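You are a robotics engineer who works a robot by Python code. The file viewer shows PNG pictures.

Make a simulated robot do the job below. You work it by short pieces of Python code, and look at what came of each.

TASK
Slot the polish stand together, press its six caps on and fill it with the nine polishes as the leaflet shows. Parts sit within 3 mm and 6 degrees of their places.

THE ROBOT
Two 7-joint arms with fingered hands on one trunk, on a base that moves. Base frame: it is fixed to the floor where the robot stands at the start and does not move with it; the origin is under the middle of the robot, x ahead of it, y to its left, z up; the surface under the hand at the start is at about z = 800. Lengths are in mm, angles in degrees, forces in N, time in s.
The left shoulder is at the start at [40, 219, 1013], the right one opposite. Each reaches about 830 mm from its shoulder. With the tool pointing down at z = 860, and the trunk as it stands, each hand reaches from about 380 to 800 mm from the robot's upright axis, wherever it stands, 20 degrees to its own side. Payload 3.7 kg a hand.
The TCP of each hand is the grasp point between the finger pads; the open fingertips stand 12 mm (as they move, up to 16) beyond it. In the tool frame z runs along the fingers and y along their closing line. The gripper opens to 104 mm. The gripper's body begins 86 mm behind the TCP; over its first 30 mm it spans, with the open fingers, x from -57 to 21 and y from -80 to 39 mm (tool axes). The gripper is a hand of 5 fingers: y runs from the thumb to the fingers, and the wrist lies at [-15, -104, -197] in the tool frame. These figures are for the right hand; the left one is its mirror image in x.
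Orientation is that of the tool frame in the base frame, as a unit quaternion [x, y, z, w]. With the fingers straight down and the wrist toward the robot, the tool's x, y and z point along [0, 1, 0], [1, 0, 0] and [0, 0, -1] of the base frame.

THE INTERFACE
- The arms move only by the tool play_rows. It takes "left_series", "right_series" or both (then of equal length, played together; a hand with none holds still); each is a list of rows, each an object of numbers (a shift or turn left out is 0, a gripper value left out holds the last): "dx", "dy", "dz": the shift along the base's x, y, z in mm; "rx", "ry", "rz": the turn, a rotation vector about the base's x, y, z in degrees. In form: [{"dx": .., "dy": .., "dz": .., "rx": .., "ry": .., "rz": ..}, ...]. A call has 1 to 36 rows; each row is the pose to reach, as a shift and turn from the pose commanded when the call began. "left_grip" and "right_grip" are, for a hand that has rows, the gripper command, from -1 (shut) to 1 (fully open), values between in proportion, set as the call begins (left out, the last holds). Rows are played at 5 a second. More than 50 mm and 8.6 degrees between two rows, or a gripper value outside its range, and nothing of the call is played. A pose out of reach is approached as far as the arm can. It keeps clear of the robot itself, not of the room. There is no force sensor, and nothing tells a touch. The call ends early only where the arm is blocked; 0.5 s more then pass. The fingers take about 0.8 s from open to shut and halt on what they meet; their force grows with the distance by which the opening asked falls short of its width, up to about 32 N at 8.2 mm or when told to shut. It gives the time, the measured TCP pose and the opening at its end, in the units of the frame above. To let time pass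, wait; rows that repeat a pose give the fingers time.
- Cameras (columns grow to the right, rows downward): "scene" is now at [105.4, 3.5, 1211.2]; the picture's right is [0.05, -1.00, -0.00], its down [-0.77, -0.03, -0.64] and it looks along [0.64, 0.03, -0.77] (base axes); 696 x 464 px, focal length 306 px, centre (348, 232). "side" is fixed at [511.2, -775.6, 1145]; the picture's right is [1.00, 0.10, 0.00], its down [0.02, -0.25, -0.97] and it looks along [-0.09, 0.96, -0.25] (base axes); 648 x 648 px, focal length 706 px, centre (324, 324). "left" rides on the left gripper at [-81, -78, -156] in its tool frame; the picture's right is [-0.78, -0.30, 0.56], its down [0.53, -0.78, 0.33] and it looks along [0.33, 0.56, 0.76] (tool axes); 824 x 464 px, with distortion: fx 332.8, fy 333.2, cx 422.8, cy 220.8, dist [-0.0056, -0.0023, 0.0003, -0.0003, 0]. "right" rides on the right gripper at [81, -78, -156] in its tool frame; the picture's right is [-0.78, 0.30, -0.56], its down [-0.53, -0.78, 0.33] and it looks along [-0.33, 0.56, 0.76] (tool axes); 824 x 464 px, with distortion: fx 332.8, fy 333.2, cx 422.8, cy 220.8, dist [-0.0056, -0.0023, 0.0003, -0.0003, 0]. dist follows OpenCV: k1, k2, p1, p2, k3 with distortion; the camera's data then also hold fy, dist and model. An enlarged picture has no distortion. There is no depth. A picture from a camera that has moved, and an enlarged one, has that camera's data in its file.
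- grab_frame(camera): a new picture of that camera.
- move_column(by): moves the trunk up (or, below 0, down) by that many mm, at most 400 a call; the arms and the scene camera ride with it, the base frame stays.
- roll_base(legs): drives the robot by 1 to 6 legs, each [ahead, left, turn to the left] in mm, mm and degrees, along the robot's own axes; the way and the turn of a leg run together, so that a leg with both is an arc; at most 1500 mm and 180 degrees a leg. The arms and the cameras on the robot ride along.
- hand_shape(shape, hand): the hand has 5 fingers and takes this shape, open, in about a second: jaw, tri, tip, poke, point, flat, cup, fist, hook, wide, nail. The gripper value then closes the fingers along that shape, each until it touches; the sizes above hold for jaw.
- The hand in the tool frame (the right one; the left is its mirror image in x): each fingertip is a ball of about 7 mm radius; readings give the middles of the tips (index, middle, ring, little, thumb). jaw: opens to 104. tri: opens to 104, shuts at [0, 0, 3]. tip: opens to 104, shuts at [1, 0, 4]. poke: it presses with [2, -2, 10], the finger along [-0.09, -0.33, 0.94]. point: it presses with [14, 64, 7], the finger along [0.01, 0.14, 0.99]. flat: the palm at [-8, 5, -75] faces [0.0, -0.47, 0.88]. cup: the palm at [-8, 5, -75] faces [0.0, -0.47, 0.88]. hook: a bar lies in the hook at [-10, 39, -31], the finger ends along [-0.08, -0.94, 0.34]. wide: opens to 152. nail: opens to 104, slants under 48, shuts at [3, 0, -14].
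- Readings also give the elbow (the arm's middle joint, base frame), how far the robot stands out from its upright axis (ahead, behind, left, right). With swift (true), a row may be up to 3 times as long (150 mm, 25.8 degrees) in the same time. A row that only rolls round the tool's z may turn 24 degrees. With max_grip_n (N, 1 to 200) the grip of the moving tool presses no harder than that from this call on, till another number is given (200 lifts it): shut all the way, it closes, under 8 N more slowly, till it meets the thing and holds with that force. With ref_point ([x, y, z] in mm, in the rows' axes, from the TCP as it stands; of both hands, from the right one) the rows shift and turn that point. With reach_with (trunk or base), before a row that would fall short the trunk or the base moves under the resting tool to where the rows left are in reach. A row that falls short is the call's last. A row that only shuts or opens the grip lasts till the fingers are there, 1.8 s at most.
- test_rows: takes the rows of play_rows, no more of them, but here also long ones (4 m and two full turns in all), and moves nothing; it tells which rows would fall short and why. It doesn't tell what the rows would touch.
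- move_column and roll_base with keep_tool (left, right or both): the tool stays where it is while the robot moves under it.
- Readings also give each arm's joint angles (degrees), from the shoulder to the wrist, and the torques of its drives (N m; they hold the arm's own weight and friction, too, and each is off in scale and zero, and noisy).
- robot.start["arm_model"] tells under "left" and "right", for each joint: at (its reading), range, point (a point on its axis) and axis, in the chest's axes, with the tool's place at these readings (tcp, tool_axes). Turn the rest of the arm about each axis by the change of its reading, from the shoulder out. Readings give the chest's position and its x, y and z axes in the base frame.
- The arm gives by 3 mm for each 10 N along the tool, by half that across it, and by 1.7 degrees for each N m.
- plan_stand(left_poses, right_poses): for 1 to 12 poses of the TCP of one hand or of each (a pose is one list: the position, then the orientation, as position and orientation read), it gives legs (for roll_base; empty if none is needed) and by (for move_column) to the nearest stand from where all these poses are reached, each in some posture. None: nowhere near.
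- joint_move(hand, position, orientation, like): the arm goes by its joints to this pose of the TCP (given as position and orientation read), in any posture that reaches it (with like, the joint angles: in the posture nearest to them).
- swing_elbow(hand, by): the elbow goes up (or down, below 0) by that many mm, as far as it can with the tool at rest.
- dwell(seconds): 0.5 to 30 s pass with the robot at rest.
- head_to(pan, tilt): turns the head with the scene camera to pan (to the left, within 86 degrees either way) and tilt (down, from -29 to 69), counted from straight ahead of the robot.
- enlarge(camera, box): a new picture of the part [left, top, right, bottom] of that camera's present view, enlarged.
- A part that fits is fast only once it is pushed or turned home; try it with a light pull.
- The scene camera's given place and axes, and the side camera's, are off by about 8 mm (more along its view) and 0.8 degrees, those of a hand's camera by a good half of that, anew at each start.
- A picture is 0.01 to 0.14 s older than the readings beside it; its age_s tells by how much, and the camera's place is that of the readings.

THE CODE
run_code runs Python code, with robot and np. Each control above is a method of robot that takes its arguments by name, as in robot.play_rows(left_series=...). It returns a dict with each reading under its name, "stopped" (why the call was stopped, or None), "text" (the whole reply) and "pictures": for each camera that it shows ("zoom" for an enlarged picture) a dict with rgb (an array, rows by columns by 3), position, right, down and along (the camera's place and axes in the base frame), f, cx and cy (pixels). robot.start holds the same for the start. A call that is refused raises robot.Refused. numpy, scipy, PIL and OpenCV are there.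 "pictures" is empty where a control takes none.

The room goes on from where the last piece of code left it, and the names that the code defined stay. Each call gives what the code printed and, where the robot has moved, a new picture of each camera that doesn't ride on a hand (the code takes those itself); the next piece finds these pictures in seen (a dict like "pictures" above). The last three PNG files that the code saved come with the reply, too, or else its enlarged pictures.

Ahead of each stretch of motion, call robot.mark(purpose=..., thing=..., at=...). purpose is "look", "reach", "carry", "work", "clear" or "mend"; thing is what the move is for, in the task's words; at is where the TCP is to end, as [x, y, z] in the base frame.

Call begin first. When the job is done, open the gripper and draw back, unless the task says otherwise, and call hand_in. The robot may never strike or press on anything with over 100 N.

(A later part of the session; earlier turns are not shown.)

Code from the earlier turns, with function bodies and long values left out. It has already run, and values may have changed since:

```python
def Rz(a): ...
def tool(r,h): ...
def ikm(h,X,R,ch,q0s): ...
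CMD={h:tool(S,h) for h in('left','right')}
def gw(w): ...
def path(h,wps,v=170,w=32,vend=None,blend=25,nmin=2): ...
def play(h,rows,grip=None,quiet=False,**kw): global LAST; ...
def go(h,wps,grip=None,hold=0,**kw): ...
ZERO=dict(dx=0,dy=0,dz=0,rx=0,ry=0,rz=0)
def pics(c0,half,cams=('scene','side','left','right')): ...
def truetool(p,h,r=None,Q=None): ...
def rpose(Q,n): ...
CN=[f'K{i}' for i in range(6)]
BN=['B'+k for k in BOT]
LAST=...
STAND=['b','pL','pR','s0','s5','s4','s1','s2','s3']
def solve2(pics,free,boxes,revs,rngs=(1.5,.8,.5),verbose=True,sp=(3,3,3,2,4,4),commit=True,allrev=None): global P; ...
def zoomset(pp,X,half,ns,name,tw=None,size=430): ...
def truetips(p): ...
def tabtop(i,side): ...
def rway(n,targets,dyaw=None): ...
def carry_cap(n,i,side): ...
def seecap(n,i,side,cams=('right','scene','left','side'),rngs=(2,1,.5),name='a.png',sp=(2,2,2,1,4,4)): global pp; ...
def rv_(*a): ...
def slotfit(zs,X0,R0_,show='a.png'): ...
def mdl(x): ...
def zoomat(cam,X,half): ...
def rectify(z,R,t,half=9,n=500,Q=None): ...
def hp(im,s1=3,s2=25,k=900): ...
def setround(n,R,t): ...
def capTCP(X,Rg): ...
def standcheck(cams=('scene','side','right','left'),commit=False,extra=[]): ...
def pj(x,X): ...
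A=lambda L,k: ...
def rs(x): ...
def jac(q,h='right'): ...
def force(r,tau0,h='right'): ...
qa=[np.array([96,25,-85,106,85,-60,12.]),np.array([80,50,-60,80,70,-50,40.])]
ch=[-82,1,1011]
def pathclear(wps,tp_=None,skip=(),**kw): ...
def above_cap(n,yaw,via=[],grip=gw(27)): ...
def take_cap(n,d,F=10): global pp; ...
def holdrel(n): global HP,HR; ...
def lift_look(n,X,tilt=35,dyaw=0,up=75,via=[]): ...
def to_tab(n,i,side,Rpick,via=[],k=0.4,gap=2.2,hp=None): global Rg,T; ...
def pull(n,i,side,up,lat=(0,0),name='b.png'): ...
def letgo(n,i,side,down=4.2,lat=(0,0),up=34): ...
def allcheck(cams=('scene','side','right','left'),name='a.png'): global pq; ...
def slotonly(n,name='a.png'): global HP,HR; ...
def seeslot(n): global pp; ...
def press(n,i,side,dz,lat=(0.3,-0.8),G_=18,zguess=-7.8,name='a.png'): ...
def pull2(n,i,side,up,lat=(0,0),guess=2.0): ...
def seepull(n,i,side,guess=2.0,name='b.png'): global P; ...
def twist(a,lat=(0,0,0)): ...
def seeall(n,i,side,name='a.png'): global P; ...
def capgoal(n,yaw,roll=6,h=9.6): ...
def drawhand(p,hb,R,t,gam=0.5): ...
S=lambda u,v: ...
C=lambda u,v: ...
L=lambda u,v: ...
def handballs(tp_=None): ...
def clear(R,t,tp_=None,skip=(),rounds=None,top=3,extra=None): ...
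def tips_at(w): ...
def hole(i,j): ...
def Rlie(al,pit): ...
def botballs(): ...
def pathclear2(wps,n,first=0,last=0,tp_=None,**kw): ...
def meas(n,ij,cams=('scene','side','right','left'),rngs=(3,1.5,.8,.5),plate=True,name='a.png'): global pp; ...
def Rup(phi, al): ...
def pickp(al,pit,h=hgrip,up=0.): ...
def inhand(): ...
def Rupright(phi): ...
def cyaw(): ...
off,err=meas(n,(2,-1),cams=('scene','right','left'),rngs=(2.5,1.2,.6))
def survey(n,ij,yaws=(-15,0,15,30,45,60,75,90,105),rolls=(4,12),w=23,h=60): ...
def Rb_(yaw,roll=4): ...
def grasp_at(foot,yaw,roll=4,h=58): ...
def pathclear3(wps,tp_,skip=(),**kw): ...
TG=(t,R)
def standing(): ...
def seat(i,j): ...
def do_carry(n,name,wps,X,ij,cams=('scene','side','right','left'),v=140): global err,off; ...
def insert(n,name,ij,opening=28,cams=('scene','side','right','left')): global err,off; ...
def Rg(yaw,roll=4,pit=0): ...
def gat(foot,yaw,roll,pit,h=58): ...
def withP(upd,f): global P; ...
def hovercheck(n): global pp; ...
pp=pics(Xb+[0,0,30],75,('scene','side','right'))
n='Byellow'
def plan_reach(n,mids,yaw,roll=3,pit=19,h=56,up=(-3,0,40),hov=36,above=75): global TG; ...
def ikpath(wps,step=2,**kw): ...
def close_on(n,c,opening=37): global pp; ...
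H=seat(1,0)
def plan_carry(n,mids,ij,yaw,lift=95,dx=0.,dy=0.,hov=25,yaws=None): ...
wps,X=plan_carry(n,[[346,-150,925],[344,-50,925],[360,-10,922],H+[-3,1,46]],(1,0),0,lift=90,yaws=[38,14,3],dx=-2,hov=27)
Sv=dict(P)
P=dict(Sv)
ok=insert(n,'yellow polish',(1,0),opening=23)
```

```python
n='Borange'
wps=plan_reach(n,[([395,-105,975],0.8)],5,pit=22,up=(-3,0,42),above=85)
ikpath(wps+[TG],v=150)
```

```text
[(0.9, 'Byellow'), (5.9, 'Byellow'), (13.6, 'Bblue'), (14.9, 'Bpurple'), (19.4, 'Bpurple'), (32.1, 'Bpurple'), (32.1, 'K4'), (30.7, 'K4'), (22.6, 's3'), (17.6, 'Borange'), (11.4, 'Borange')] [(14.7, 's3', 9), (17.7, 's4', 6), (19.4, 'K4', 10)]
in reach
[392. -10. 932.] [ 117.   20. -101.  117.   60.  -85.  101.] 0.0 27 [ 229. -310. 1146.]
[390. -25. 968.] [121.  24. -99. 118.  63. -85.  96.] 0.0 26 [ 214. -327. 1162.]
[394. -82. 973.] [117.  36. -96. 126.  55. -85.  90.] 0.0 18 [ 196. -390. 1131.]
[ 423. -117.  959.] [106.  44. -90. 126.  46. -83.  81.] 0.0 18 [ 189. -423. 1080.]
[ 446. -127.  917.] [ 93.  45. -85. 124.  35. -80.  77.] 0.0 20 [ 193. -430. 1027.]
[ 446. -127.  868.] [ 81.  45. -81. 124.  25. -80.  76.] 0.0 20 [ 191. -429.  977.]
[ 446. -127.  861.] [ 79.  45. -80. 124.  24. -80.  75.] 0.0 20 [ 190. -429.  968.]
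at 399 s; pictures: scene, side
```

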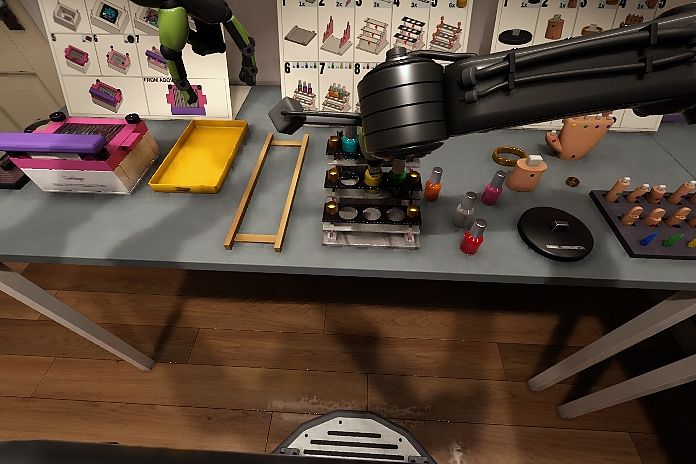

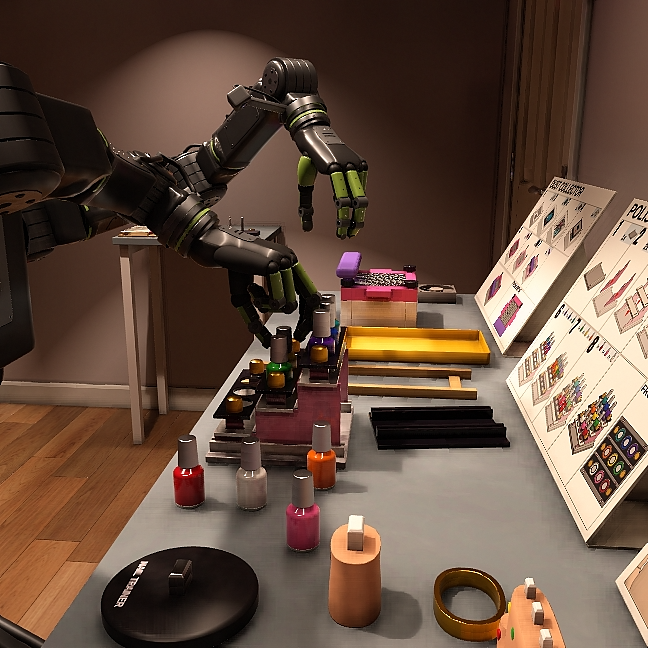

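```python
wps=plan_reach(n,[([390,-108,978],0.8)],2,pit=22,up=(-4,0,46),above=85)
robot.mark(purpose='reach',thing='orange polish',at=[float(x) for x in TG[0]])
r=go('right',wps,v=150)
c=hovercheck(n); print(c)
if np.linalg.norm(c)<3:
    close_on(n,c)
    H=seat(1,1)
    wps,X=plan_carry(n,[[440,-125,935],[405,-70,962],[388,10,962],H+[-4,-1,62]],(1,1),0,lift=100,dx=-3,dy=-1,hov=29)
```

```text
[(1.0, 'Byellow'), (7.7, 'Byellow'), (15.9, 'Bblue'), (18.4, 'Bpurple'), (24.4, 'Bpurple'), (37.4, 'Bpurple'), (35.3, 'K4'), (32.0, 'K4'), (24.3, 's3'), (18.0, 'Borange'), (11.4, 'Borange')] [(15.3, 's3', 9), (19.0, 's4', 6), (19.8, 'K4', 10)]
in reach
right t 402.0 pos [ 445.5 -129.4  896.4] err [-0.9 -2.2 -0.3] rot [-0.03  0.3   0.06] w 24.1 q [110.0, 42.0, -109.0, 124.0, 36.0, -75.0, 93.0] chest [-82.4, -0.1, 1012.5]  
fit {'Borangex': (447.28, 0.05), 'Borangey': (-127.49, 0.06)}
   [('scene', 'st', 534, 0.1), ('side', 'st', 719, 0.11), ('right', 'st', 300, 0.11), ('scene', 'Borange', 253, 0.09), ('side', 'Borange', 254, 0.07), ('right', 'Borange', 206, 0.08)]
true-cmd [-1.28 -2.93  0.61] err [-0.88 -2.15 -0.25] bottle moved [ 0.01 -0.09  0.  ]
[ 0.21  0.3  -0.43]
right t 403.4 pos [ 446.4 -127.8  860. ] err [-0.2 -0.9 -0.2] rot [-0.03  0.3   0.06] w 37.1 q [106.0, 41.0, -112.0, 124.0, 30.0, -75.0, 97.0] chest [-81.4, 1.3, 1007.9]  
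right t 405.3 pos [ 446.3 -127.5  859.9] err [-0.3 -0.6 -0.3] rot [-0.03  0.3   0.06] w 14.1 q [106.0, 41.0, -112.0, 124.0, 30.0, -75.0, 97.0] chest [-81.3, 1.4, 1007.9]  
[[9.0, 14.0, 3.9], [-8.8, 12.6, 2.9], [-25.5, -6.8, -62.4], [-35.9, -7.1, -67.2], [0.6, -13.0, 3.6]]
fit {'Borangex': (451.35, 0.21), 'Borangey': (-125.37, 0.16), 'Borangez': (802.11, 0.09), 'Borangerx': (1.92, 0.2), 'Borangery': (-2.02, 0.25)}
   [('scene', 'st', 626, 0.12), ('side', 'st', 465, 0.09), ('right', 'st', 245, 0.09), ('scene', 'Borange', 142, 0.23), ('side', 'Borange', 140, 0.16), ('right', 'Borange', 140, 0.09)]
true-cmd [-0.53  0.    0.5 ] [-0.07  0.34  0.08]
tips h [59.8 61.7 50.4] r [14.7 12.5 13.8] radial in tool [[9.5, 10.7, 3.6], [-8.1, 8.6, 4.3], [0.4, -12.7, -5.3]] axis in tool [-0.08  0.38 -0.92] al 95.1
[(15.3, 's3'), (17.7, 's3'), (20.8, 's3'), (21.9, 's4'), (21.5, 's3'), (22.2, 'K4'), (16.7, 'K4'), (18.3, 'Bpurple'), (14.7, 'Bpurple'), (22.7, 'Bblue'), (25.8, 'Bblue'), (14.6, 'Byellow'), (13.3, 'Byellow'), (5.4, 'K1'), (4.7, 'K1')]
every row is in reach
right fi
at 405 s; pictures: scene, side, a.png
```

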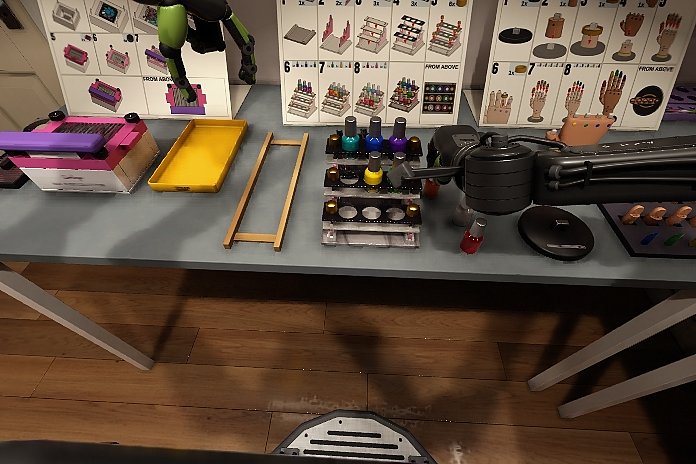

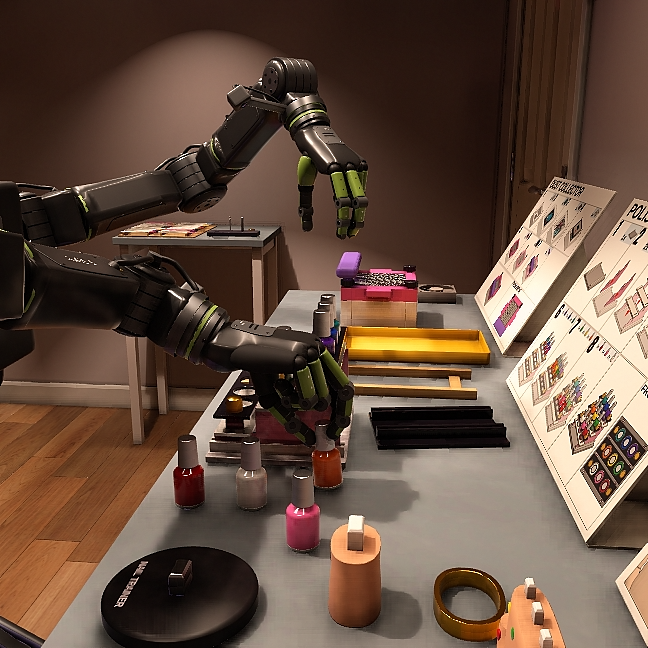

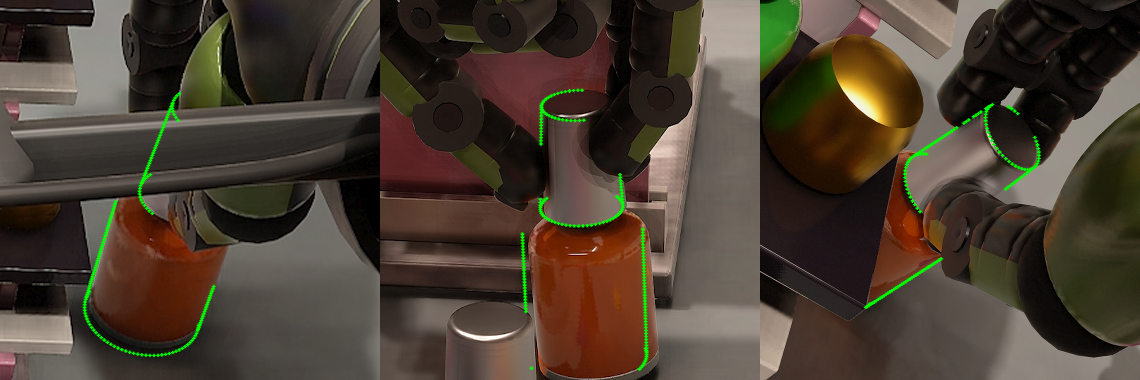

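```python
P.update({n+'x':454.5,n+'y':-127.,n+'z':802.5,n+'rx':0.,n+'ry':-5.})
solve2(pp,{n:['x','y','z','rx','ry']},STAND,[k for k in BN+CN if k!=n],rngs=(2.5,1.5,.7,.5))
inhand(); zoomset(pp,rpose(P,n)[1]+[0,0,35],48,[n],'a.png',size=450)
```

```text
fit {'Borangex': (454.18, 0.1), 'Borangey': (-126.92, 0.13), 'Borangez': (802.23, 0.08), 'Borangerx': (0.28, 0.16), 'Borangery': (-4.76, 0.15)}
   [('scene', 'st', 829, 0.13), ('side', 'st', 465, 0.09), ('right', 'st', 362, 0.1), ('scene', 'Borange', 139, 0.12), ('side', 'Borange', 229, 0.08), ('right', 'Borange', 146, 0.1)]
true-cmd [-0.5   0.04  0.65] [-0.01  0.26  0.1 ]
tips h [59.8 61.1 51.3] r [14.7 12.8 14.2] radial in tool [[9.4, 10.8, 3.4], [-8.3, 8.9, 3.7], [0.6, -13.3, -4.9]] axis in tool [-0.05  0.34 -0.94] al 93.1
at 405 s; pictures: a.png
```

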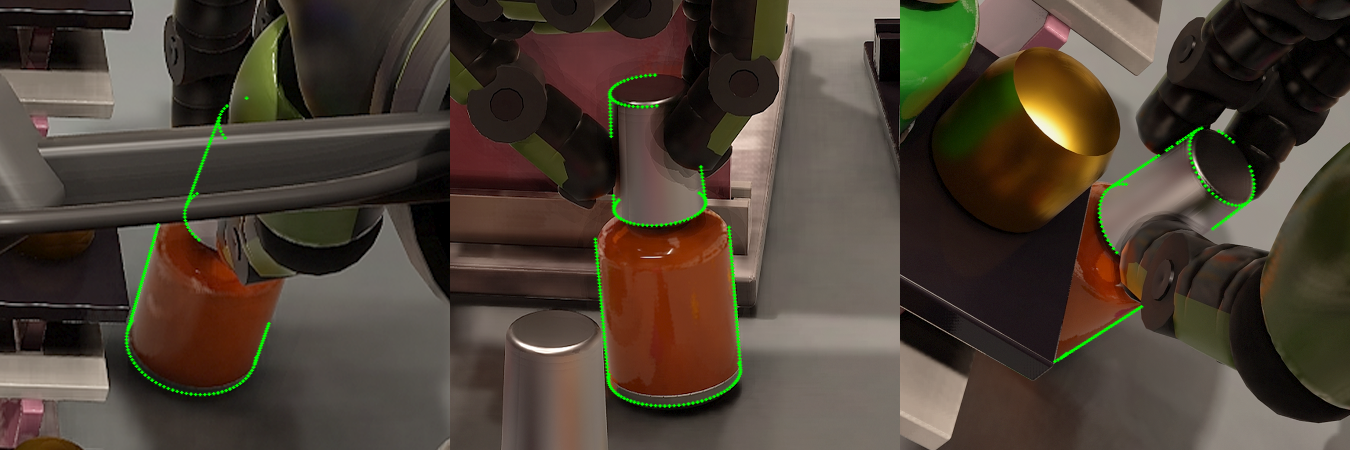

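```python
wps,X=plan_carry(n,[[436,-132,940],[392,-92,962],[386,15,960],H+[-4,-1,62]],(1,1),0,lift=95,dx=-1.5,dy=-1.5,hov=28)
do_carry(n,'orange polish',wps,X,(1,1)); inhand()
```

```text
[(15.3, 's3'), (17.5, 's3'), (20.7, 's3'), (23.2, 's3'), (24.7, 's3'), (30.3, 'K4'), (28.9, 'K4'), (33.4, 'K4'), (27.0, 'Bgreen'), (25.6, 'Bgreen'), (25.1, 'Byellow'), (24.6, 'Byellow'), (15.3, 'Byellow'), (13.0, 'Byellow'), (5.2, 'K1'), (5.0, 'K1')]
every row is in reach
right fi
right t 408.9 pos [389.   22.7 953.8] err [ 0.5 -1.9  0.8] rot [ 0.08  0.28 -0.06] w 13.5 q [121.0, 13.0, -101.0, 114.0, 60.0, -88.0, 103.0] chest [-81.0, 1.1, 1010.7]  
[[7.5, 13.5, 4.1], [-8.7, 12.1, 2.8], [-25.1, -4.4, -66.0], [-37.1, -4.9, -69.8], [0.6, -13.0, 3.6]]
fit {'Borangex': (392.38, 0.07), 'Borangey': (20.94, 0.08), 'Borangez': (895.9, 0.07), 'Borangerx': (-1.93, 0.13), 'Borangery': (-1.47, 0.13), 's2x': (393.08, 0.05), 's2y': (-11.69, 0.09)}
   [('scene', 's2', 117, 0.09), ('scene', 'st', 964, 0.12), ('side', 's2', 102, 0.08), ('side', 'st', 1569, 0.12), ('right', 's2', 142, 0.11), ('right', 'st', 1018, 0.09), ('left', 's2', 103, 0.14), ('left', 'st', 1214, 0.11), ('scene', 'Borange', 153, 0.17), ('side', 'Borange', 170, 0.07), ('right', 'Borange', 225, 0.13), ('left', 'Borange', 209, 0.14)]
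off [-0.74 -5.31 29.73] tilt -1.93 -1.47 err [ 0.47 -1.86  0.76] w 13.5
true-cmd [ 0.16 -1.19  1.26] [ 0.16  0.26 -0.08]
tips h [58.8 59.8 51. ] r [14.3 13.1 13.4] radial in tool [[7.9, 11.3, 3.7], [-8.3, 9.6, 3.3], [0.9, -12.7, -4.3]] axis in tool [-0.01  0.32 -0.95] al 90.9
at 409 s; pictures: scene, side, a.png
```

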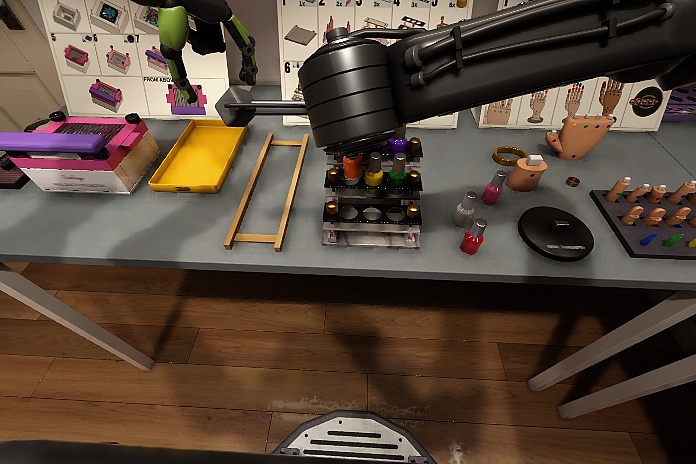

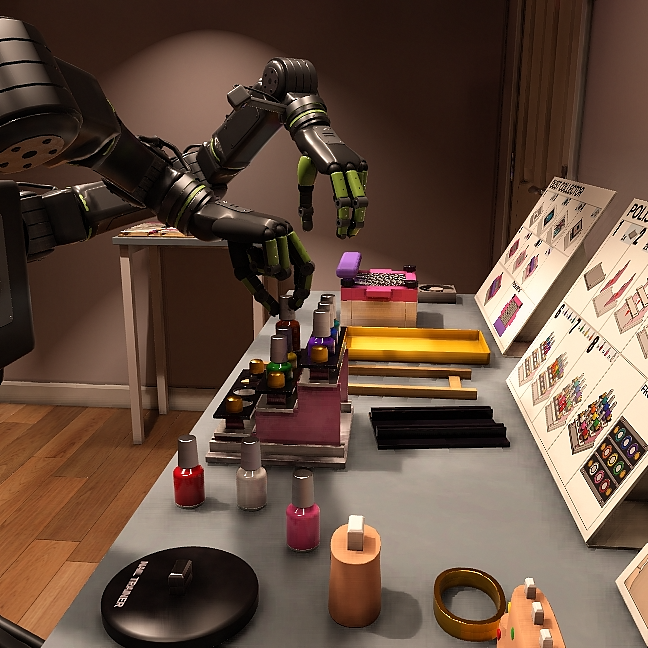

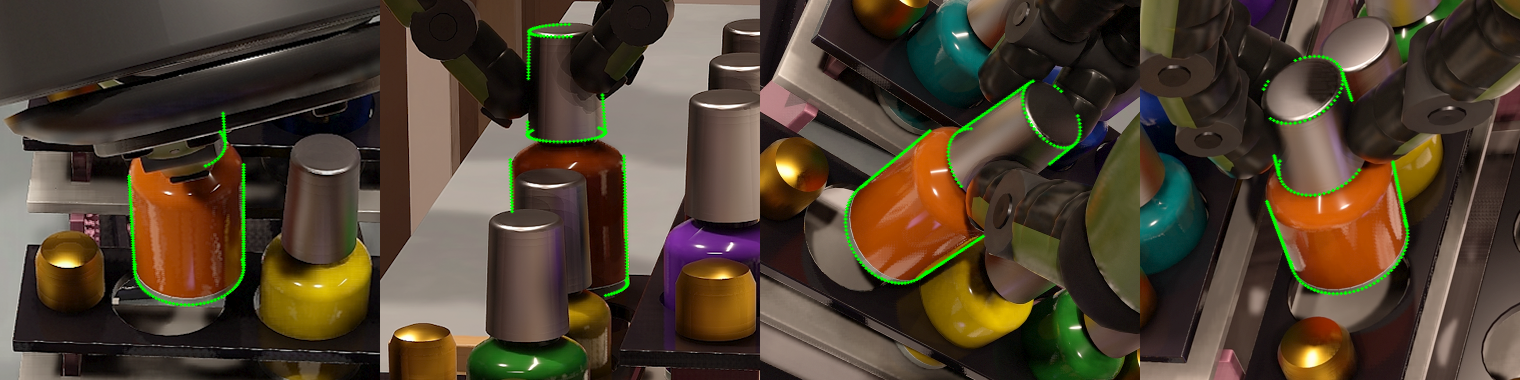

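```python
err=err*1.4
ok=insert(n,'orange polish',(1,1),opening=25); print(ok,LAST['right_fingertips'])
print(clear(*tool(LAST,'right'),None,top=4))
```

```text
right t 410.3 pos [390.9  26.1 938.2] err [-0.2 -0.5  0.4] rot [-0.05 -0.22  0.07] w 12.4 q [119.0, 13.0, -101.0, 114.0, 59.0, -87.0, 105.0] chest [-81.0, 1.0, 1010.7]  
fit {'Borangex': (393.89, 0.12), 'Borangey': (26.84, 0.12), 'Borangez': (879.84, 0.1), 'Borangerx': (0.82, 0.18), 'Borangery': (-0.81, 0.16), 's2x': (393.24, 0.05), 's2y': (-11.73, 0.08)}
   [('scene', 's2', 111, 0.09), ('scene', 'st', 773, 0.12), ('side', 's2', 100, 0.1), ('side', 'st', 1686, 0.14), ('right', 's2', 141, 0.1), ('right', 'st', 942, 0.09), ('left', 's2', 87, 0.11), ('left', 'st', 1053, 0.1), ('scene', 'Borange', 73, 0.16), ('side', 'Borange', 106, 0.11), ('right', 'Borange', 161, 0.13), ('left', 'Borange', 148, 0.14)]
off [ 0.6   0.63 13.68] tilt 0.82 -0.81 err [-0.17 -0.54  0.44] w 12.4
right t 411.5 pos [390.9  26.2 924.3] err [-0.2 -0.3 -0.1] rot [-0.05 -0.22  0.07] w 12.4 q [117.0, 12.0, -102.0, 115.0, 57.0, -87.0, 106.0] chest [-81.1, 1.1, 1010.8]  
fit {'Borangex': (393.33, 0.13), 'Borangey': (27.44, 0.16), 'Borangez': (867.33, 0.09), 'Borangerx': (0.81, 0.2), 'Borangery': (-0.71, 0.16), 's2x': (393.17, 0.05), 's2y': (-11.64, 0.1)}
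   [('scene', 's2', 89, 0.11), ('scene', 'st', 569, 0.14), ('side', 's2', 99, 0.08), ('side', 'st', 1710, 0.13), ('right', 's2', 109, 0.09), ('right', 'st', 923, 0.09), ('left', 's2', 80, 0.09), ('left', 'st', 932, 0.11), ('scene', 'Borange', 52, 0.21), ('side', 'Borange', 93, 0.12), ('right', 'Borange', 159, 0.11), ('left', 'Borange', 120, 0.11)]
off [0.11 1.15 1.16] tilt 0.81 -0.71 err [-0.23 -0.34 -0.1 ] w 12.4
right t 412.8 pos [391.4  26.5 924.2] err [ 0.3 -0.  -0.2] rot [-0.05 -0.22  0.07] w 27.5 q [117.0, 12.0, -102.0, 115.0, 57.0, -87.0, 106.0] chest [-81.0, 1.1, 1010.7]  
fit {'Borangex': (393.39, 0.13), 'Borangey': (27.27, 0.17), 'Borangez': (867.14, 0.08), 'Borangerx': (0.26, 0.2), 'Borangery': (0.05, 0.16), 's2x': (393.12, 0.05), 's2y': (-11.65, 0.1)}
   [('scene', 's2', 86, 0.08), ('scene', 'st', 566, 0.13), ('side', 's2', 100, 0.08), ('side', 'st', 1710, 0.13), ('right', 's2', 102, 0.13), ('right', 'st', 945, 0.1), ('left', 's2', 77, 0.12), ('left', 'st', 910, 0.09), ('scene', 'Borange', 47, 0.15), ('side', 'Borange', 123, 0.14), ('right', 'Borange', 171, 0.08), ('left', 'Borange', 182, 0.1)]
off [0.22 0.98 0.98] tilt 0.26 0.05 err [ 0.27 -0.04 -0.2 ] w 27.5
True [[9.1, 19.4, 4.1], [-8.0, 19.7, 2.7], [-24.7, -5.6, -58.7], [-37.1, -7.3, -63.1], [-0.6, -19.3, 3.6]]
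[(1.0, 'Borange', 24), (5.3, 'Bteal', 14), (6.5, 's3', 0), (14.2, 'K3', 2)]
at 413 s; pictures: scene, side, b.png, a.png
```

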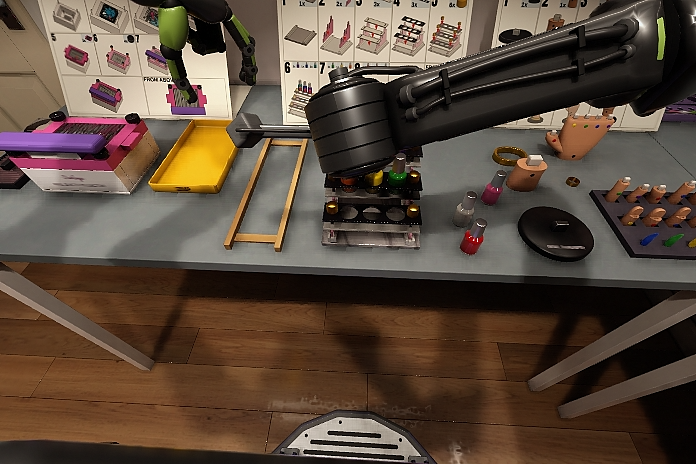

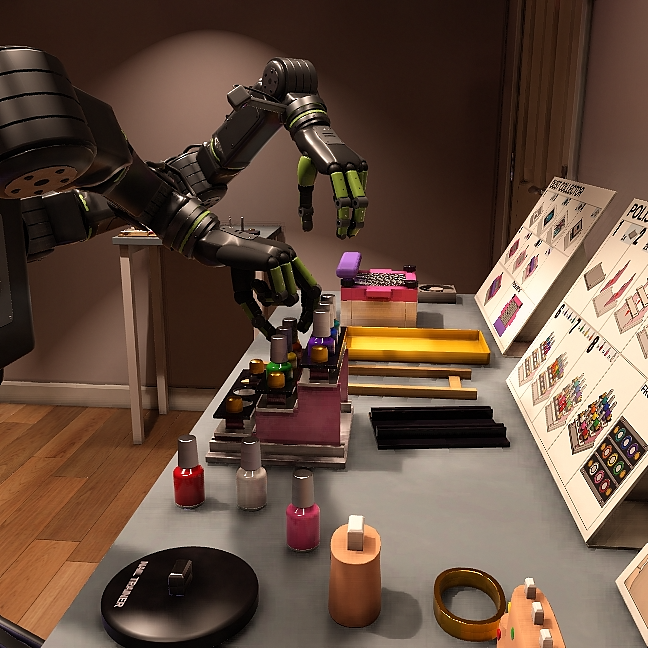

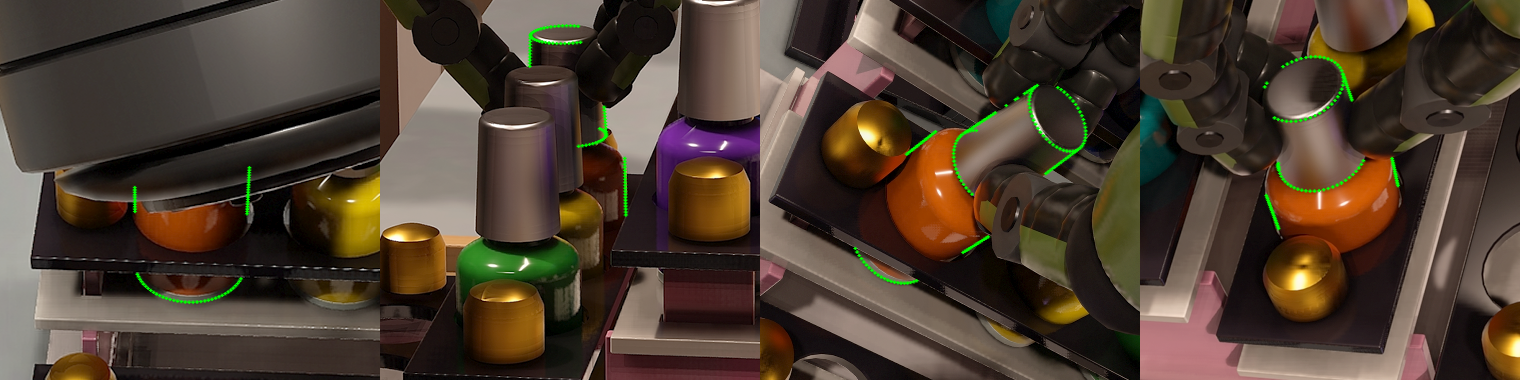

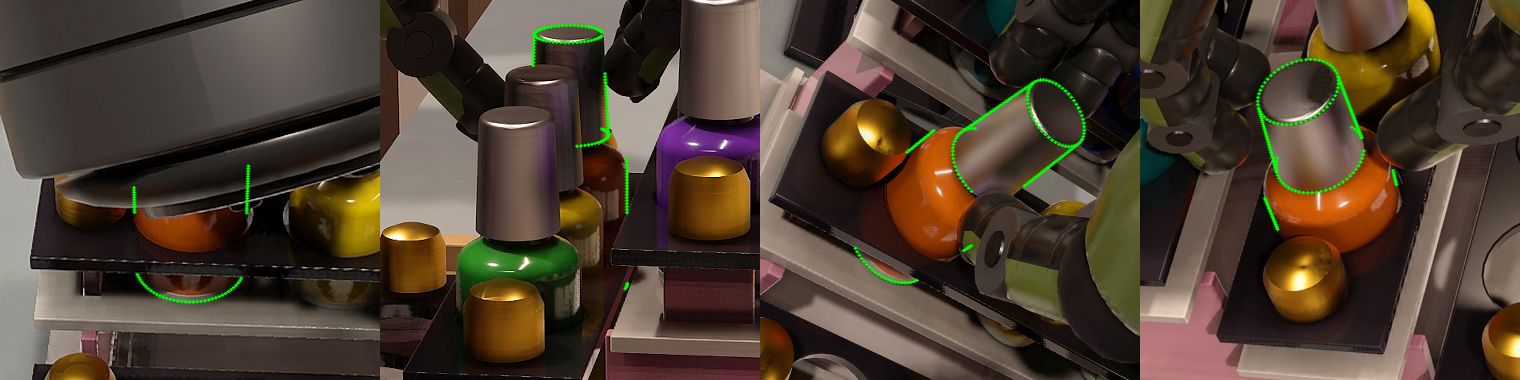

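```python
n='Bwhite'
for y in (20,30,40,50,60):
    t,R=gat(rpose(P,n)[1],y,2,21,56); b=ikm('right',t,R,ch,qa); print(y,clear(R,t,tips_at(26),skip=(n,),top=2),round(b[0]),b[1].round(),b[4][3].round())
wps=plan_reach(n,[([380,-90,978],0.6)],42,roll=2,pit=21,up=(-4,0,46),above=80)
ikpath(wps+[TG],v=150)
```

```text
20 [(3.9, 'Bred', 30), (38.8, 'table', 24)] 8 [ 61.  66. -61. 136.  35. -61.  56.] [  90. -499.  950.]
30 [(10.1, 'Bred', 30), (38.8, 'table', 24)] 12 [ 55.  68. -53. 132.  47. -50.  39.] [  72. -506.  945.]
40 [(17.6, 'Bred', 30), (38.2, 'Bpink', 40)] 17 [ 51.  69. -48. 127.  64. -43.  19.] [  64. -509.  942.]
50 [(25.4, 'Bred', 30), (33.4, 'Bpink', 39)] 23 [ 44.  66. -37. 121.  82. -45.  -6.] [  66. -502.  920.]
60 [(29.8, 'Bpink', 39), (30.7, 'Bred', 24)] 30 [ 39.  58. -27. 114.  94. -56. -24.] [  79. -483.  887.]
[(2.0, 'Borange'), (5.8, 'Borange'), (17.5, 'Bteal'), (20.0, 'Bblue'), (24.0, 'Bpurple'), (27.0, 'Bpurple'), (35.9, 'Bpurple'), (45.5, 'Bgreen'), (52.9, 's3'), (56.4, 'Bwhite'), (35.6, 'Bwhite'), (16.8, 'Bwhite'), (10.8, 'Bwhite')] [(19.1, 'Bred', 30), (37.6, 'Bpink', 40), (38.8, 'table', 24)]
in reach
[391.  27. 931.] [ 118.   13. -102.  114.   58.  -87.  105.] 0.0 28 [ 236. -268. 1154.]
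[387.  16. 969.] [122.  17. -99. 115.  62. -86. 100.] 0.0 29 [ 222. -289. 1171.]
[383. -38. 975.] [113.  34. -90. 125.  56. -80.  83.] 0.0 19 [ 208. -380. 1118.]
[381. -93. 975.] [ 99.  51. -77. 129.  58. -69.  60.] 0.0 15 [ 166. -453. 1051.]
[ 383. -145.  954.] [ 81.  64. -62. 128.  68. -56.  33.] 0.0 16 [ 110. -496.  998.]
[ 384. -174.  916.] [ 63.  69. -50. 125.  76. -48.  15.] 0.0 19 [  75. -509.  967.]
[ 384. -174.  867.] [ 52.  69. -47. 126.  69. -43.  14.] 0.0 18 [  65. -509.  944.]
[ 384. -174.  861.] [ 50.  69. -47. 126.  68. -42.  14.] 0.0 18 [  63. -509.  941.]
at 413 s; pictures: scene, side
```

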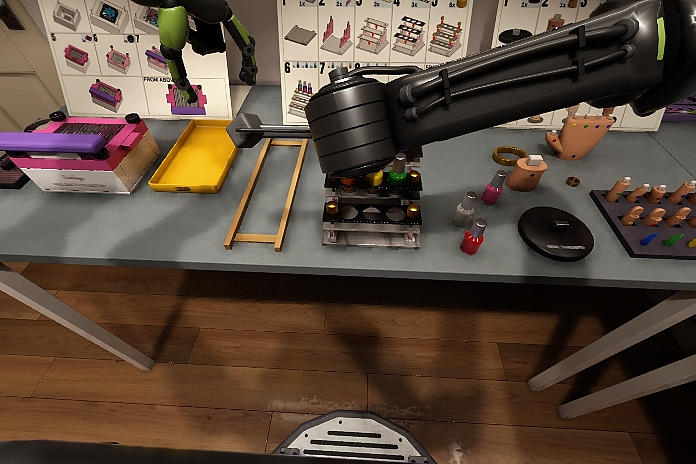

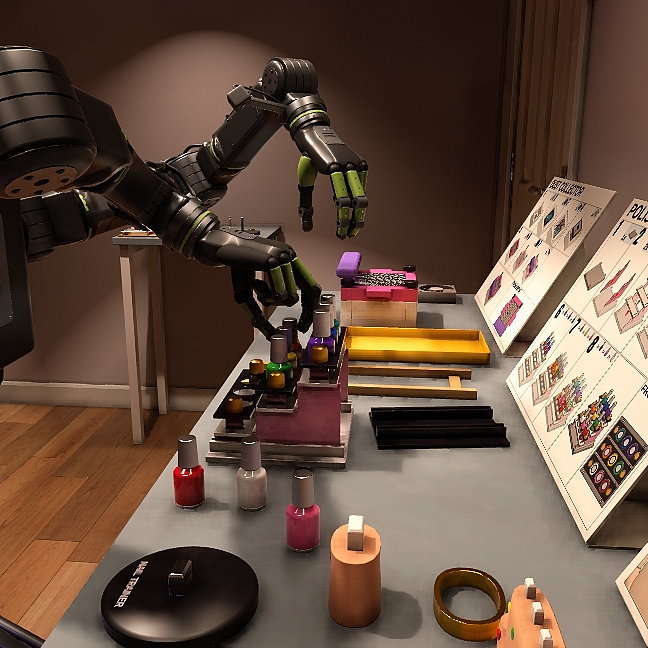

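```python
def close_on(n,c,opening=37):
    global pp
    r=go('right',[(TG[0]+c,None)],v=80,grip=gw(opening))
    r=play('right',[ZERO],grip=-1,max_grip_n=10); print(LAST['right_fingertips'])
    ft=rpose(P,n)[1]
    pp=pics(ft+[0,0,45],70,('scene','side','right'))
    d=CMD['right'][0][:2,1]; d=d/np.linalg.norm(d)
    P[n+'x']+=2.5*d[0]; P[n+'y']+=2.5*d[1]; P[n+'ry']=-2.5*d[0]; P[n+'rx']=2.5*d[1]
    solve2(pp,{n:['x','y','z','rx','ry']},STAND,[k for k in BN+CN if k!=n],rngs=(4.5,3,1.5,.7,.5))
    inhand(); zoomset(pp,ft+[0,0,38],48,[n],'a.png',size=400)
wps=plan_reach(n,[([380,-90,978],0.6)],45,roll=2,pit=21,up=(-4,0,46),above=80)
robot.mark(purpose='reach',thing='white polish',at=[float(x) for x in TG[0]])
r=go('right',wps,v=150)
c=hovercheck(n); print(c)
if np.linalg.norm(c)<3:
    close_on(n,c)
    H=seat(0,1)
    wps,X=plan_carry(n,[[362,-135,895],[338,-70,897],[338,12,893],H+[-4,-2,46]],(0,1),0,lift=75,yaws=[36,14,2],dx=-2,dy=-1.5,hov=28)
    ikpath(wps,v=140)
```

```text
[(2.1, 'Borange'), (6.5, 'Borange'), (17.8, 'Bteal'), (19.9, 'Bblue'), (24.3, 'Bpurple'), (26.1, 'Bpurple'), (35.0, 'Bpurple'), (44.1, 'Bgreen'), (52.7, 's3'), (57.4, 'Bwhite'), (36.8, 'Bwhite'), (17.1, 'Bwhite'), (10.8, 'Bwhite')] [(21.5, 'Bred', 30), (35.9, 'Bpink', 39), (38.8, 'table', 24)]
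in reach
right t 415.8 pos [ 385.3 -175.5  894.7] err [ 1.3 -1.3 -2. ] rot [ 0.05  0.27 -0.  ] w 27.5 q [111.0, 73.0, -109.0, 124.0, 82.0, -27.0, 13.0] chest [-82.1, -0.4, 1009.3]  
fit {'Bwhitex': (384.64, 0.05), 'Bwhitey': (-173.68, 0.04)}
   [('scene', 'st', 536, 0.11), ('side', 'st', 847, 0.1), ('right', 'st', 525, 0.09), ('scene', 'Bwhite', 283, 0.09), ('side', 'Bwhite', 290, 0.11), ('right', 'Bwhite', 244, 0.07)]
true-cmd [ 1.07 -1.24 -1.66] err [ 1.26 -1.31 -1.97] bottle moved [-0.08  0.02  0.  ]
[ 0.01 -0.01 -0.16]
right t 417.2 pos [ 382.8 -176.   859.8] err [-1.3 -1.8 -0.7] rot [ 0.02  0.19 -0.13] w 38.7 q [106.0, 73.0, -111.0, 125.0, 74.0, -23.0, 17.0] chest [-82.1, -0.4, 1009.3]  
right t 418.9 pos [ 382.8 -176.2  860. ] err [-1.3 -2.  -0.5] rot [ 0.02  0.19 -0.13] w 15.5 q [106.0, 73.0, -111.0, 125.0, 74.0, -23.0, 17.0] chest [-82.1, -0.4, 1009.3]  
[[9.5, 14.0, 4.2], [-9.2, 8.3, 4.2], [-25.2, -6.7, -56.0], [-35.4, -8.1, -61.8], [-0.2, -19.0, 2.8]]
fit {'Bwhitex': (384.48, 0.1), 'Bwhitey': (-174.03, 0.09), 'Bwhitez': (801.91, 0.08), 'Bwhiterx': (2.12, 0.12), 'Bwhitery': (-3.24, 0.15)}
   [('scene', 'st', 533, 0.09), ('side', 'st', 478, 0.08), ('right', 'st', 397, 0.08), ('scene', 'Bwhite', 262, 0.13), ('side', 'Bwhite', 209, 0.15), ('right', 'Bwhite', 188, 0.06)]
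true-cmd [-1.03 -2.27  0.23] [ 0.06  0.18 -0.15]
tips h [59.6 57.9 49.7] r [17.7 14.9 15.8] radial in tool [[8.0, 14.8, 5.3], [-10.7, 9.7, 3.7], [-1.8, -14.8, -5.4]] axis in tool [-0.02  0.34 -0.94] al 91.0
[(23.9, 'Bred'), (31.2, 'Bred'), (36.2, 'Bred'), (34.5, 'Bred'), (36.3, 'Bred'), (27.3, 's2'), (18.3, 's2'), (20.3, 's2'), (24.4, 'K5'), (25.3, 's2'), (25.0, 's2'), (21.8, 'K0'), (5.4, 'K0'), (5.0, 'K0')]
every row is in reach
right fi
[ 384. -174.  867.] [ 50.  69. -45. 124.  75. -43.   7.] 0.0 20 [  65. -508.  940.]
[ 384. -174.  916.] [ 61.  69. -47. 124.  81. -48.   8.] 0.0 20 [  76. -508.  962.]
[ 368. -144.  949.] [ 82.  65. -62. 129.  72. -57.  31.] 0.0 15 [ 106. -498. 1000.]
[ 352. -105.  954.] [ 98.  55. -77. 136.  58. -70.  61.] 0.0 8 [ 150. -468. 1045.]
[340. -65. 955.] [114.  40. -92. 136.  55. -82.  88.] 0.0 8 [ 190. -407. 1115.]
[339. -10. 952.] [ 123.   22. -100.  129.   60.  -87.  106.] 0.0 15 [ 211. -317. 1175.]
[345.  24. 930.] [ 123.   11. -104.  123.   61.  -89.  115.] 0.0 21 [ 222. -258. 1182.]
[346.  24. 923.] [ 122.   11. -104.  123.   60.  -89.  115.] 0.0 21 [ 225. -257. 1177.]
at 419 s; pictures: scene, side, a.png
```

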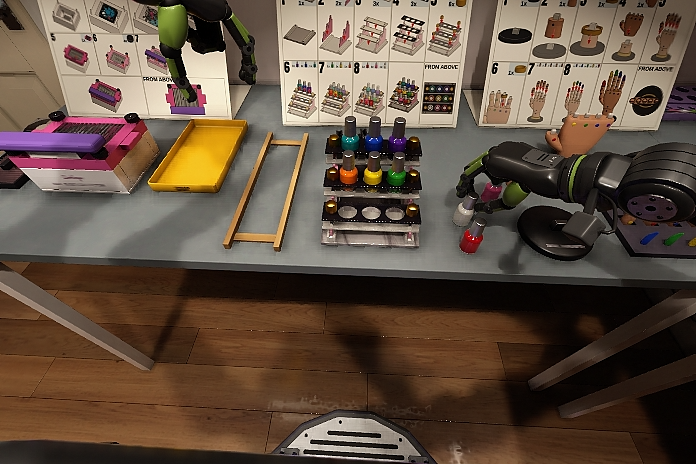

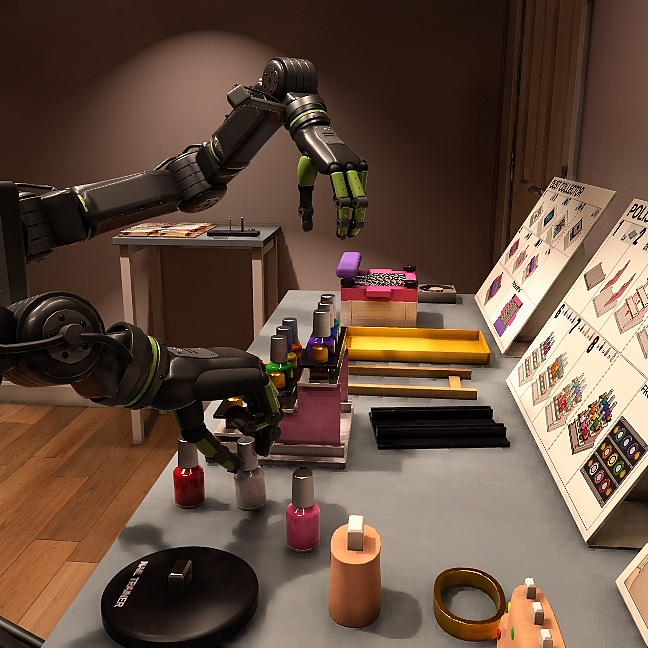

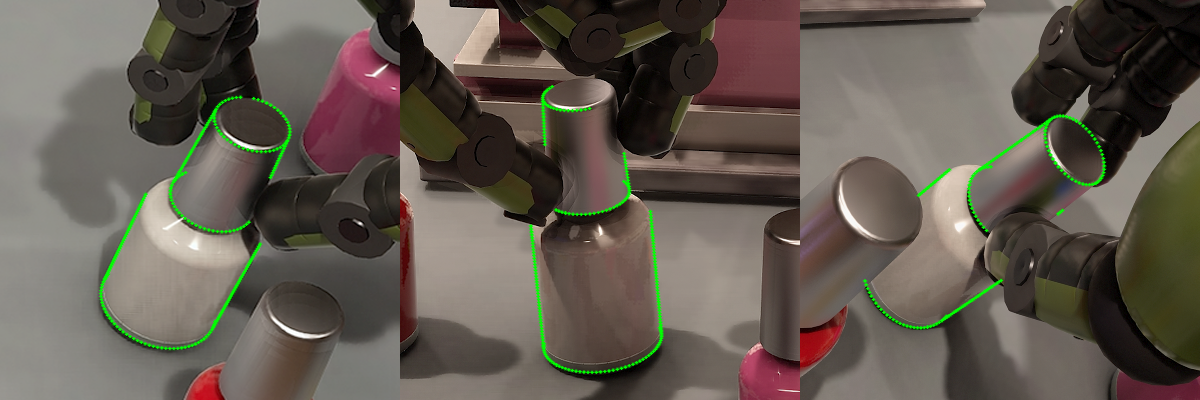

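```python
r=play('right',[ZERO]*2,grip=-1,max_grip_n=10); print(LAST['right_fingertips'])
ft=rpose(P,n)[1]
pp=pics(ft+[0,0,45],70,('scene','side','right'))
solve2(pp,{n:['x','y','z','rx','ry']},STAND,[k for k in BN+CN if k!=n],rngs=(4.5,3,1.5,.7,.5))
inhand(); zoomset(pp,ft+[0,0,38],48,[n],'a.png',size=400)
```

```text
right t 419.8 pos [ 382.8 -176.1  859.9] err [-1.3 -1.9 -0.6] rot [ 0.06  0.29 -0.11] w 13.4 q [106.0, 73.0, -111.0, 125.0, 74.0, -23.0, 17.0] chest [-82.1, -0.4, 1009.3]  
[[8.8, 13.4, 3.5], [-8.7, 5.9, 3.4], [-23.0, -7.1, -62.1], [-35.2, -7.4, -67.4], [-0.2, -16.1, 1.8]]
fit {'Bwhitex': (386.94, 0.1), 'Bwhitey': (-171.54, 0.09), 'Bwhitez': (802.56, 0.08), 'Bwhiterx': (1.71, 0.12), 'Bwhitery': (-6.74, 0.15)}
   [('scene', 'st', 510, 0.1), ('side', 'st', 474, 0.08), ('right', 'st', 399, 0.09), ('scene', 'Bwhite', 238, 0.12), ('side', 'Bwhite', 197, 0.11), ('right', 'Bwhite', 201, 0.07)]
true-cmd [-1.02 -2.23  0.09] [ 0.09  0.28 -0.13]
tips h [59.3 56.5 51.6] r [14.5 14.5 15.5] radial in tool [[4.5, 13.1, 4.4], [-13.0, 6.4, 1.6], [-4.3, -14.1, -4.7]] axis in tool [ 0.03  0.31 -0.95] al 88.0
at 420 s; pictures: scene, side, a.png
```

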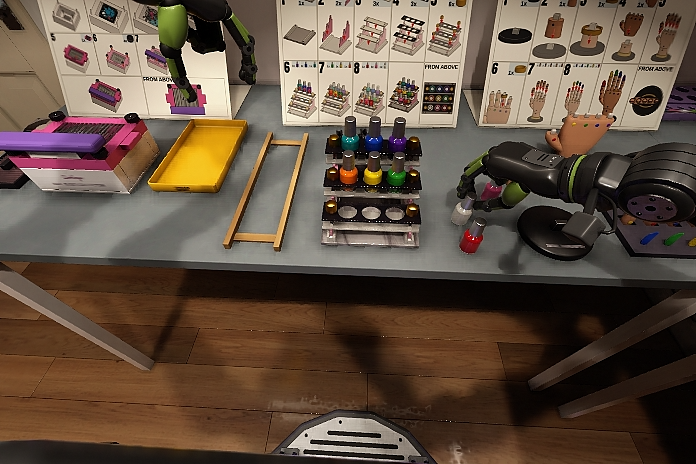

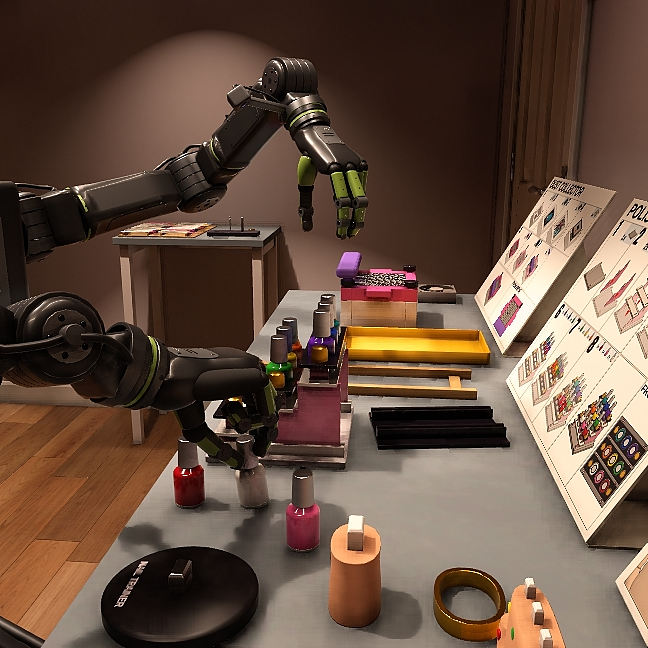

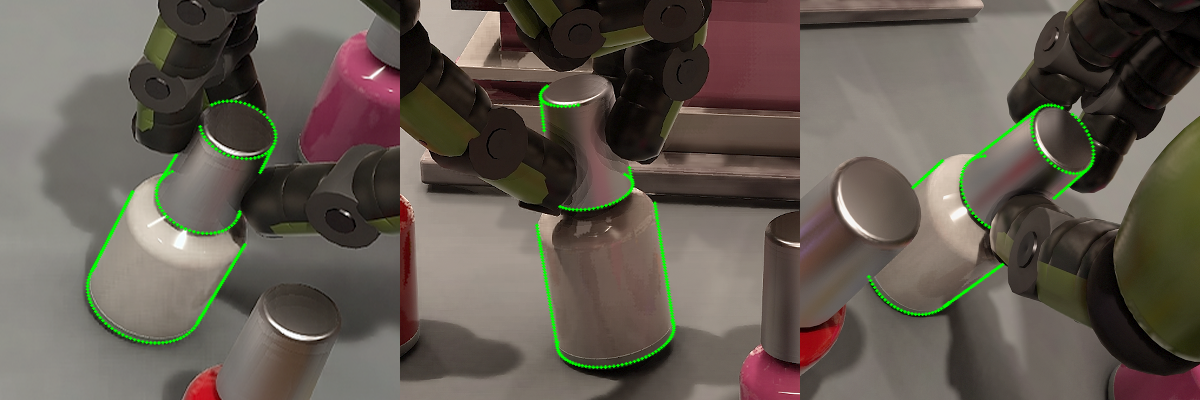

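```python
robot.mark(purpose='carry',thing='white polish',at=[float(x) for x in seat(0,1)+[0,0,58]])
r=go('right',[(CMD['right'][1]+[0,0,6],None)],v=30); P[n+'z']+=6; print(LAST['right_fingertips'])
ft=rpose(P,n)[1]
pp=pics(ft+[0,0,45],70,('scene','side','right'))
solve2(pp,{n:['x','y','z','rx','ry']},STAND,[k for k in BN+CN if k!=n],rngs=(4.5,3,1.5,.7,.5))
inhand(); zoomset(pp,ft+[0,0,38],48,[n],'a.png',size=400)
```

```text
right t 420.7 pos [ 383.6 -176.3  865.2] err [-0.5 -2.1 -1.3] rot [ 0.02  0.19 -0.13] w 11.2 q [107.0, 73.0, -110.0, 125.0, 75.0, -24.0, 17.0] chest [-82.1, -0.4, 1009.2]  
[[9.3, 11.8, 3.6], [-8.5, 5.2, 2.4], [-25.3, -4.8, -65.4], [-36.7, -5.6, -69.9], [-0.2, -16.1, 1.8]]
fit {'Bwhitex': (388.73, 0.09), 'Bwhitey': (-170.19, 0.08), 'Bwhitez': (807.72, 0.08), 'Bwhiterx': (2.09, 0.12), 'Bwhitery': (-8.54, 0.15)}
   [('scene', 'st', 506, 0.1), ('side', 'st', 537, 0.09), ('right', 'st', 393, 0.08), ('scene', 'Bwhite', 237, 0.11), ('side', 'Bwhite', 198, 0.11), ('right', 'Bwhite', 212, 0.08)]
true-cmd [-0.09 -2.43 -1.09] [ 0.04  0.17 -0.1 ]
tips h [58.3 56.7 51.7] r [12.6 15.3 16.2] radial in tool [[3.5, 11.6, 3.6], [-14.2, 5.4, 0.9], [-5.7, -14.5, -4.5]] axis in tool [ 0.05  0.28 -0.96] al 87.1
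at 421 s; pictures: scene, side, a.png
```

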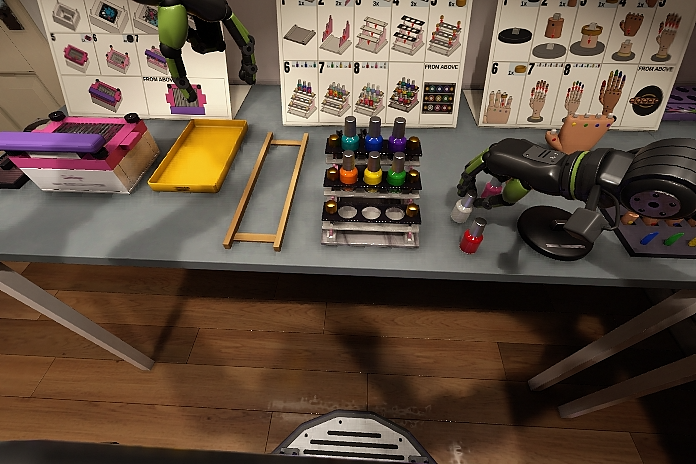

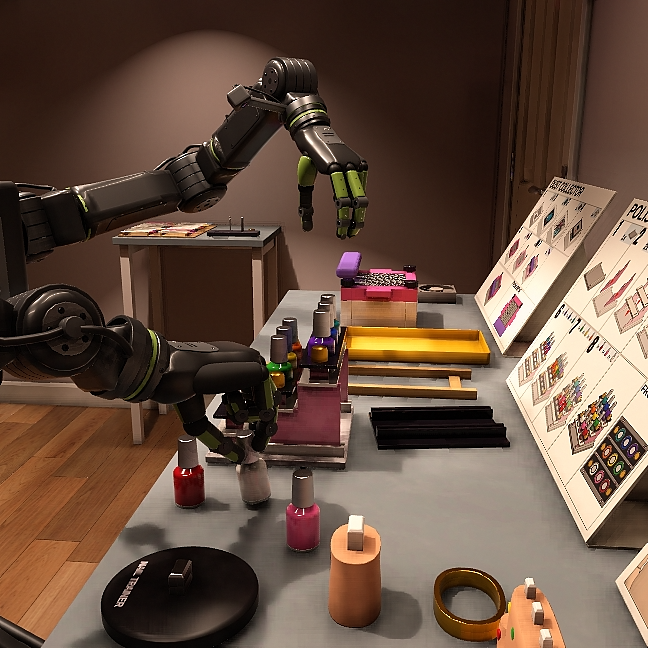

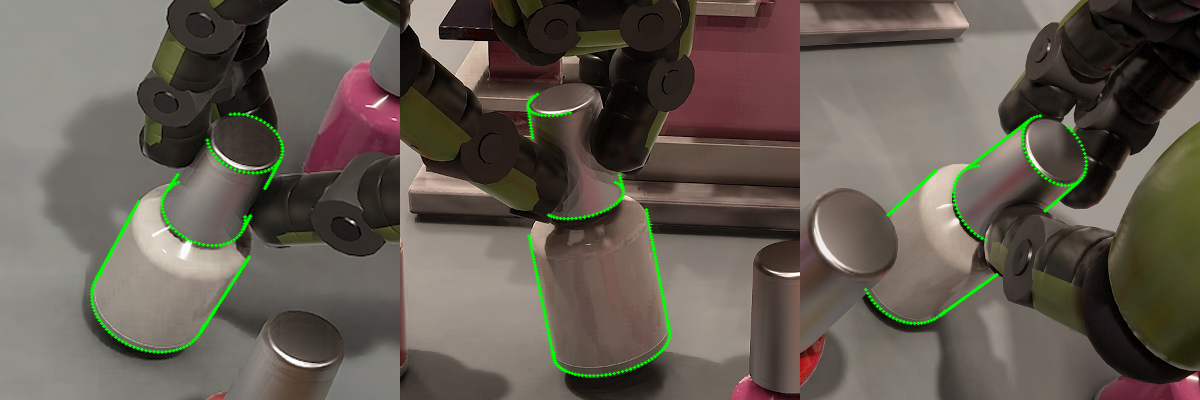

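```python
e_=np.array(LAST['right_position'])-CMD['right'][1]; f0=rpose(P,n)[1]
Xn=np.array([f0[0]-5,f0[1]-1,801.1])
wps=rway(n,[Xn+0.5*e_+[0,0,3.5],Xn+0.5*e_+[0,0,-0.6]],dyaw=cyaw())
robot.mark(purpose='mend',thing='white polish (grip off-centre)',at=[float(x) for x in wps[-1][0]])
go('right',wps,v=25,w=16,blend=2); print(LAST['right_fingertips'])
P[n+'x'],P[n+'y'],P[n+'z']=Xn
pp=pics(Xn+[0,0,45],70,('scene','side','right'))
solve2(pp,{n:['x','y','z','rx','ry']},STAND,[k for k in BN+CN if k!=n],rngs=(4.5,3,1.5,.7,.5))
inhand(); zoomset(pp,Xn+[0,0,38],48,[n],'a.png',size=400)
```

```text
right t 422.2 pos [ 387.2 -174.6  859.7] err [-0.4 -0.5  0.9] rot [ 0.12 -0.2  -0.1 ] w 6.5 q [110.0, 68.0, -112.0, 119.0, 90.0, -30.0, 10.0] chest [-82.2, -0.4, 1009.2]  
[[9.6, 12.6, 3.8], [-9.3, 3.6, 3.2], [-25.5, -4.2, -66.0], [-36.7, -5.6, -69.9], [0.5, -14.9, 2.7]]
fit {'Bwhitex': (384.02, 0.09), 'Bwhitey': (-170.84, 0.08), 'Bwhitez': (801.34, 0.08), 'Bwhiterx': (0.68, 0.11), 'Bwhitery': (-0.32, 0.14)}
   [('scene', 'st', 575, 0.09), ('side', 'st', 525, 0.09), ('right', 'st', 418, 0.08), ('scene', 'Bwhite', 237, 0.12), ('side', 'Bwhite', 206, 0.11), ('right', 'Bwhite', 230, 0.09)]
true-cmd [-0.54  0.55  1.58] [ 0.17 -0.19 -0.1 ]
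tips h [59.3 56.6 52.4] r [15.3 14.1 12.9] radial in tool [[5.8, 13.6, 4.1], [-13.0, 5.3, 1.0], [-3.0, -12.0, -3.6]] axis in tool [ 0.04  0.28 -0.96] al 87.5
at 422 s; pictures: scene, side, a.png
```

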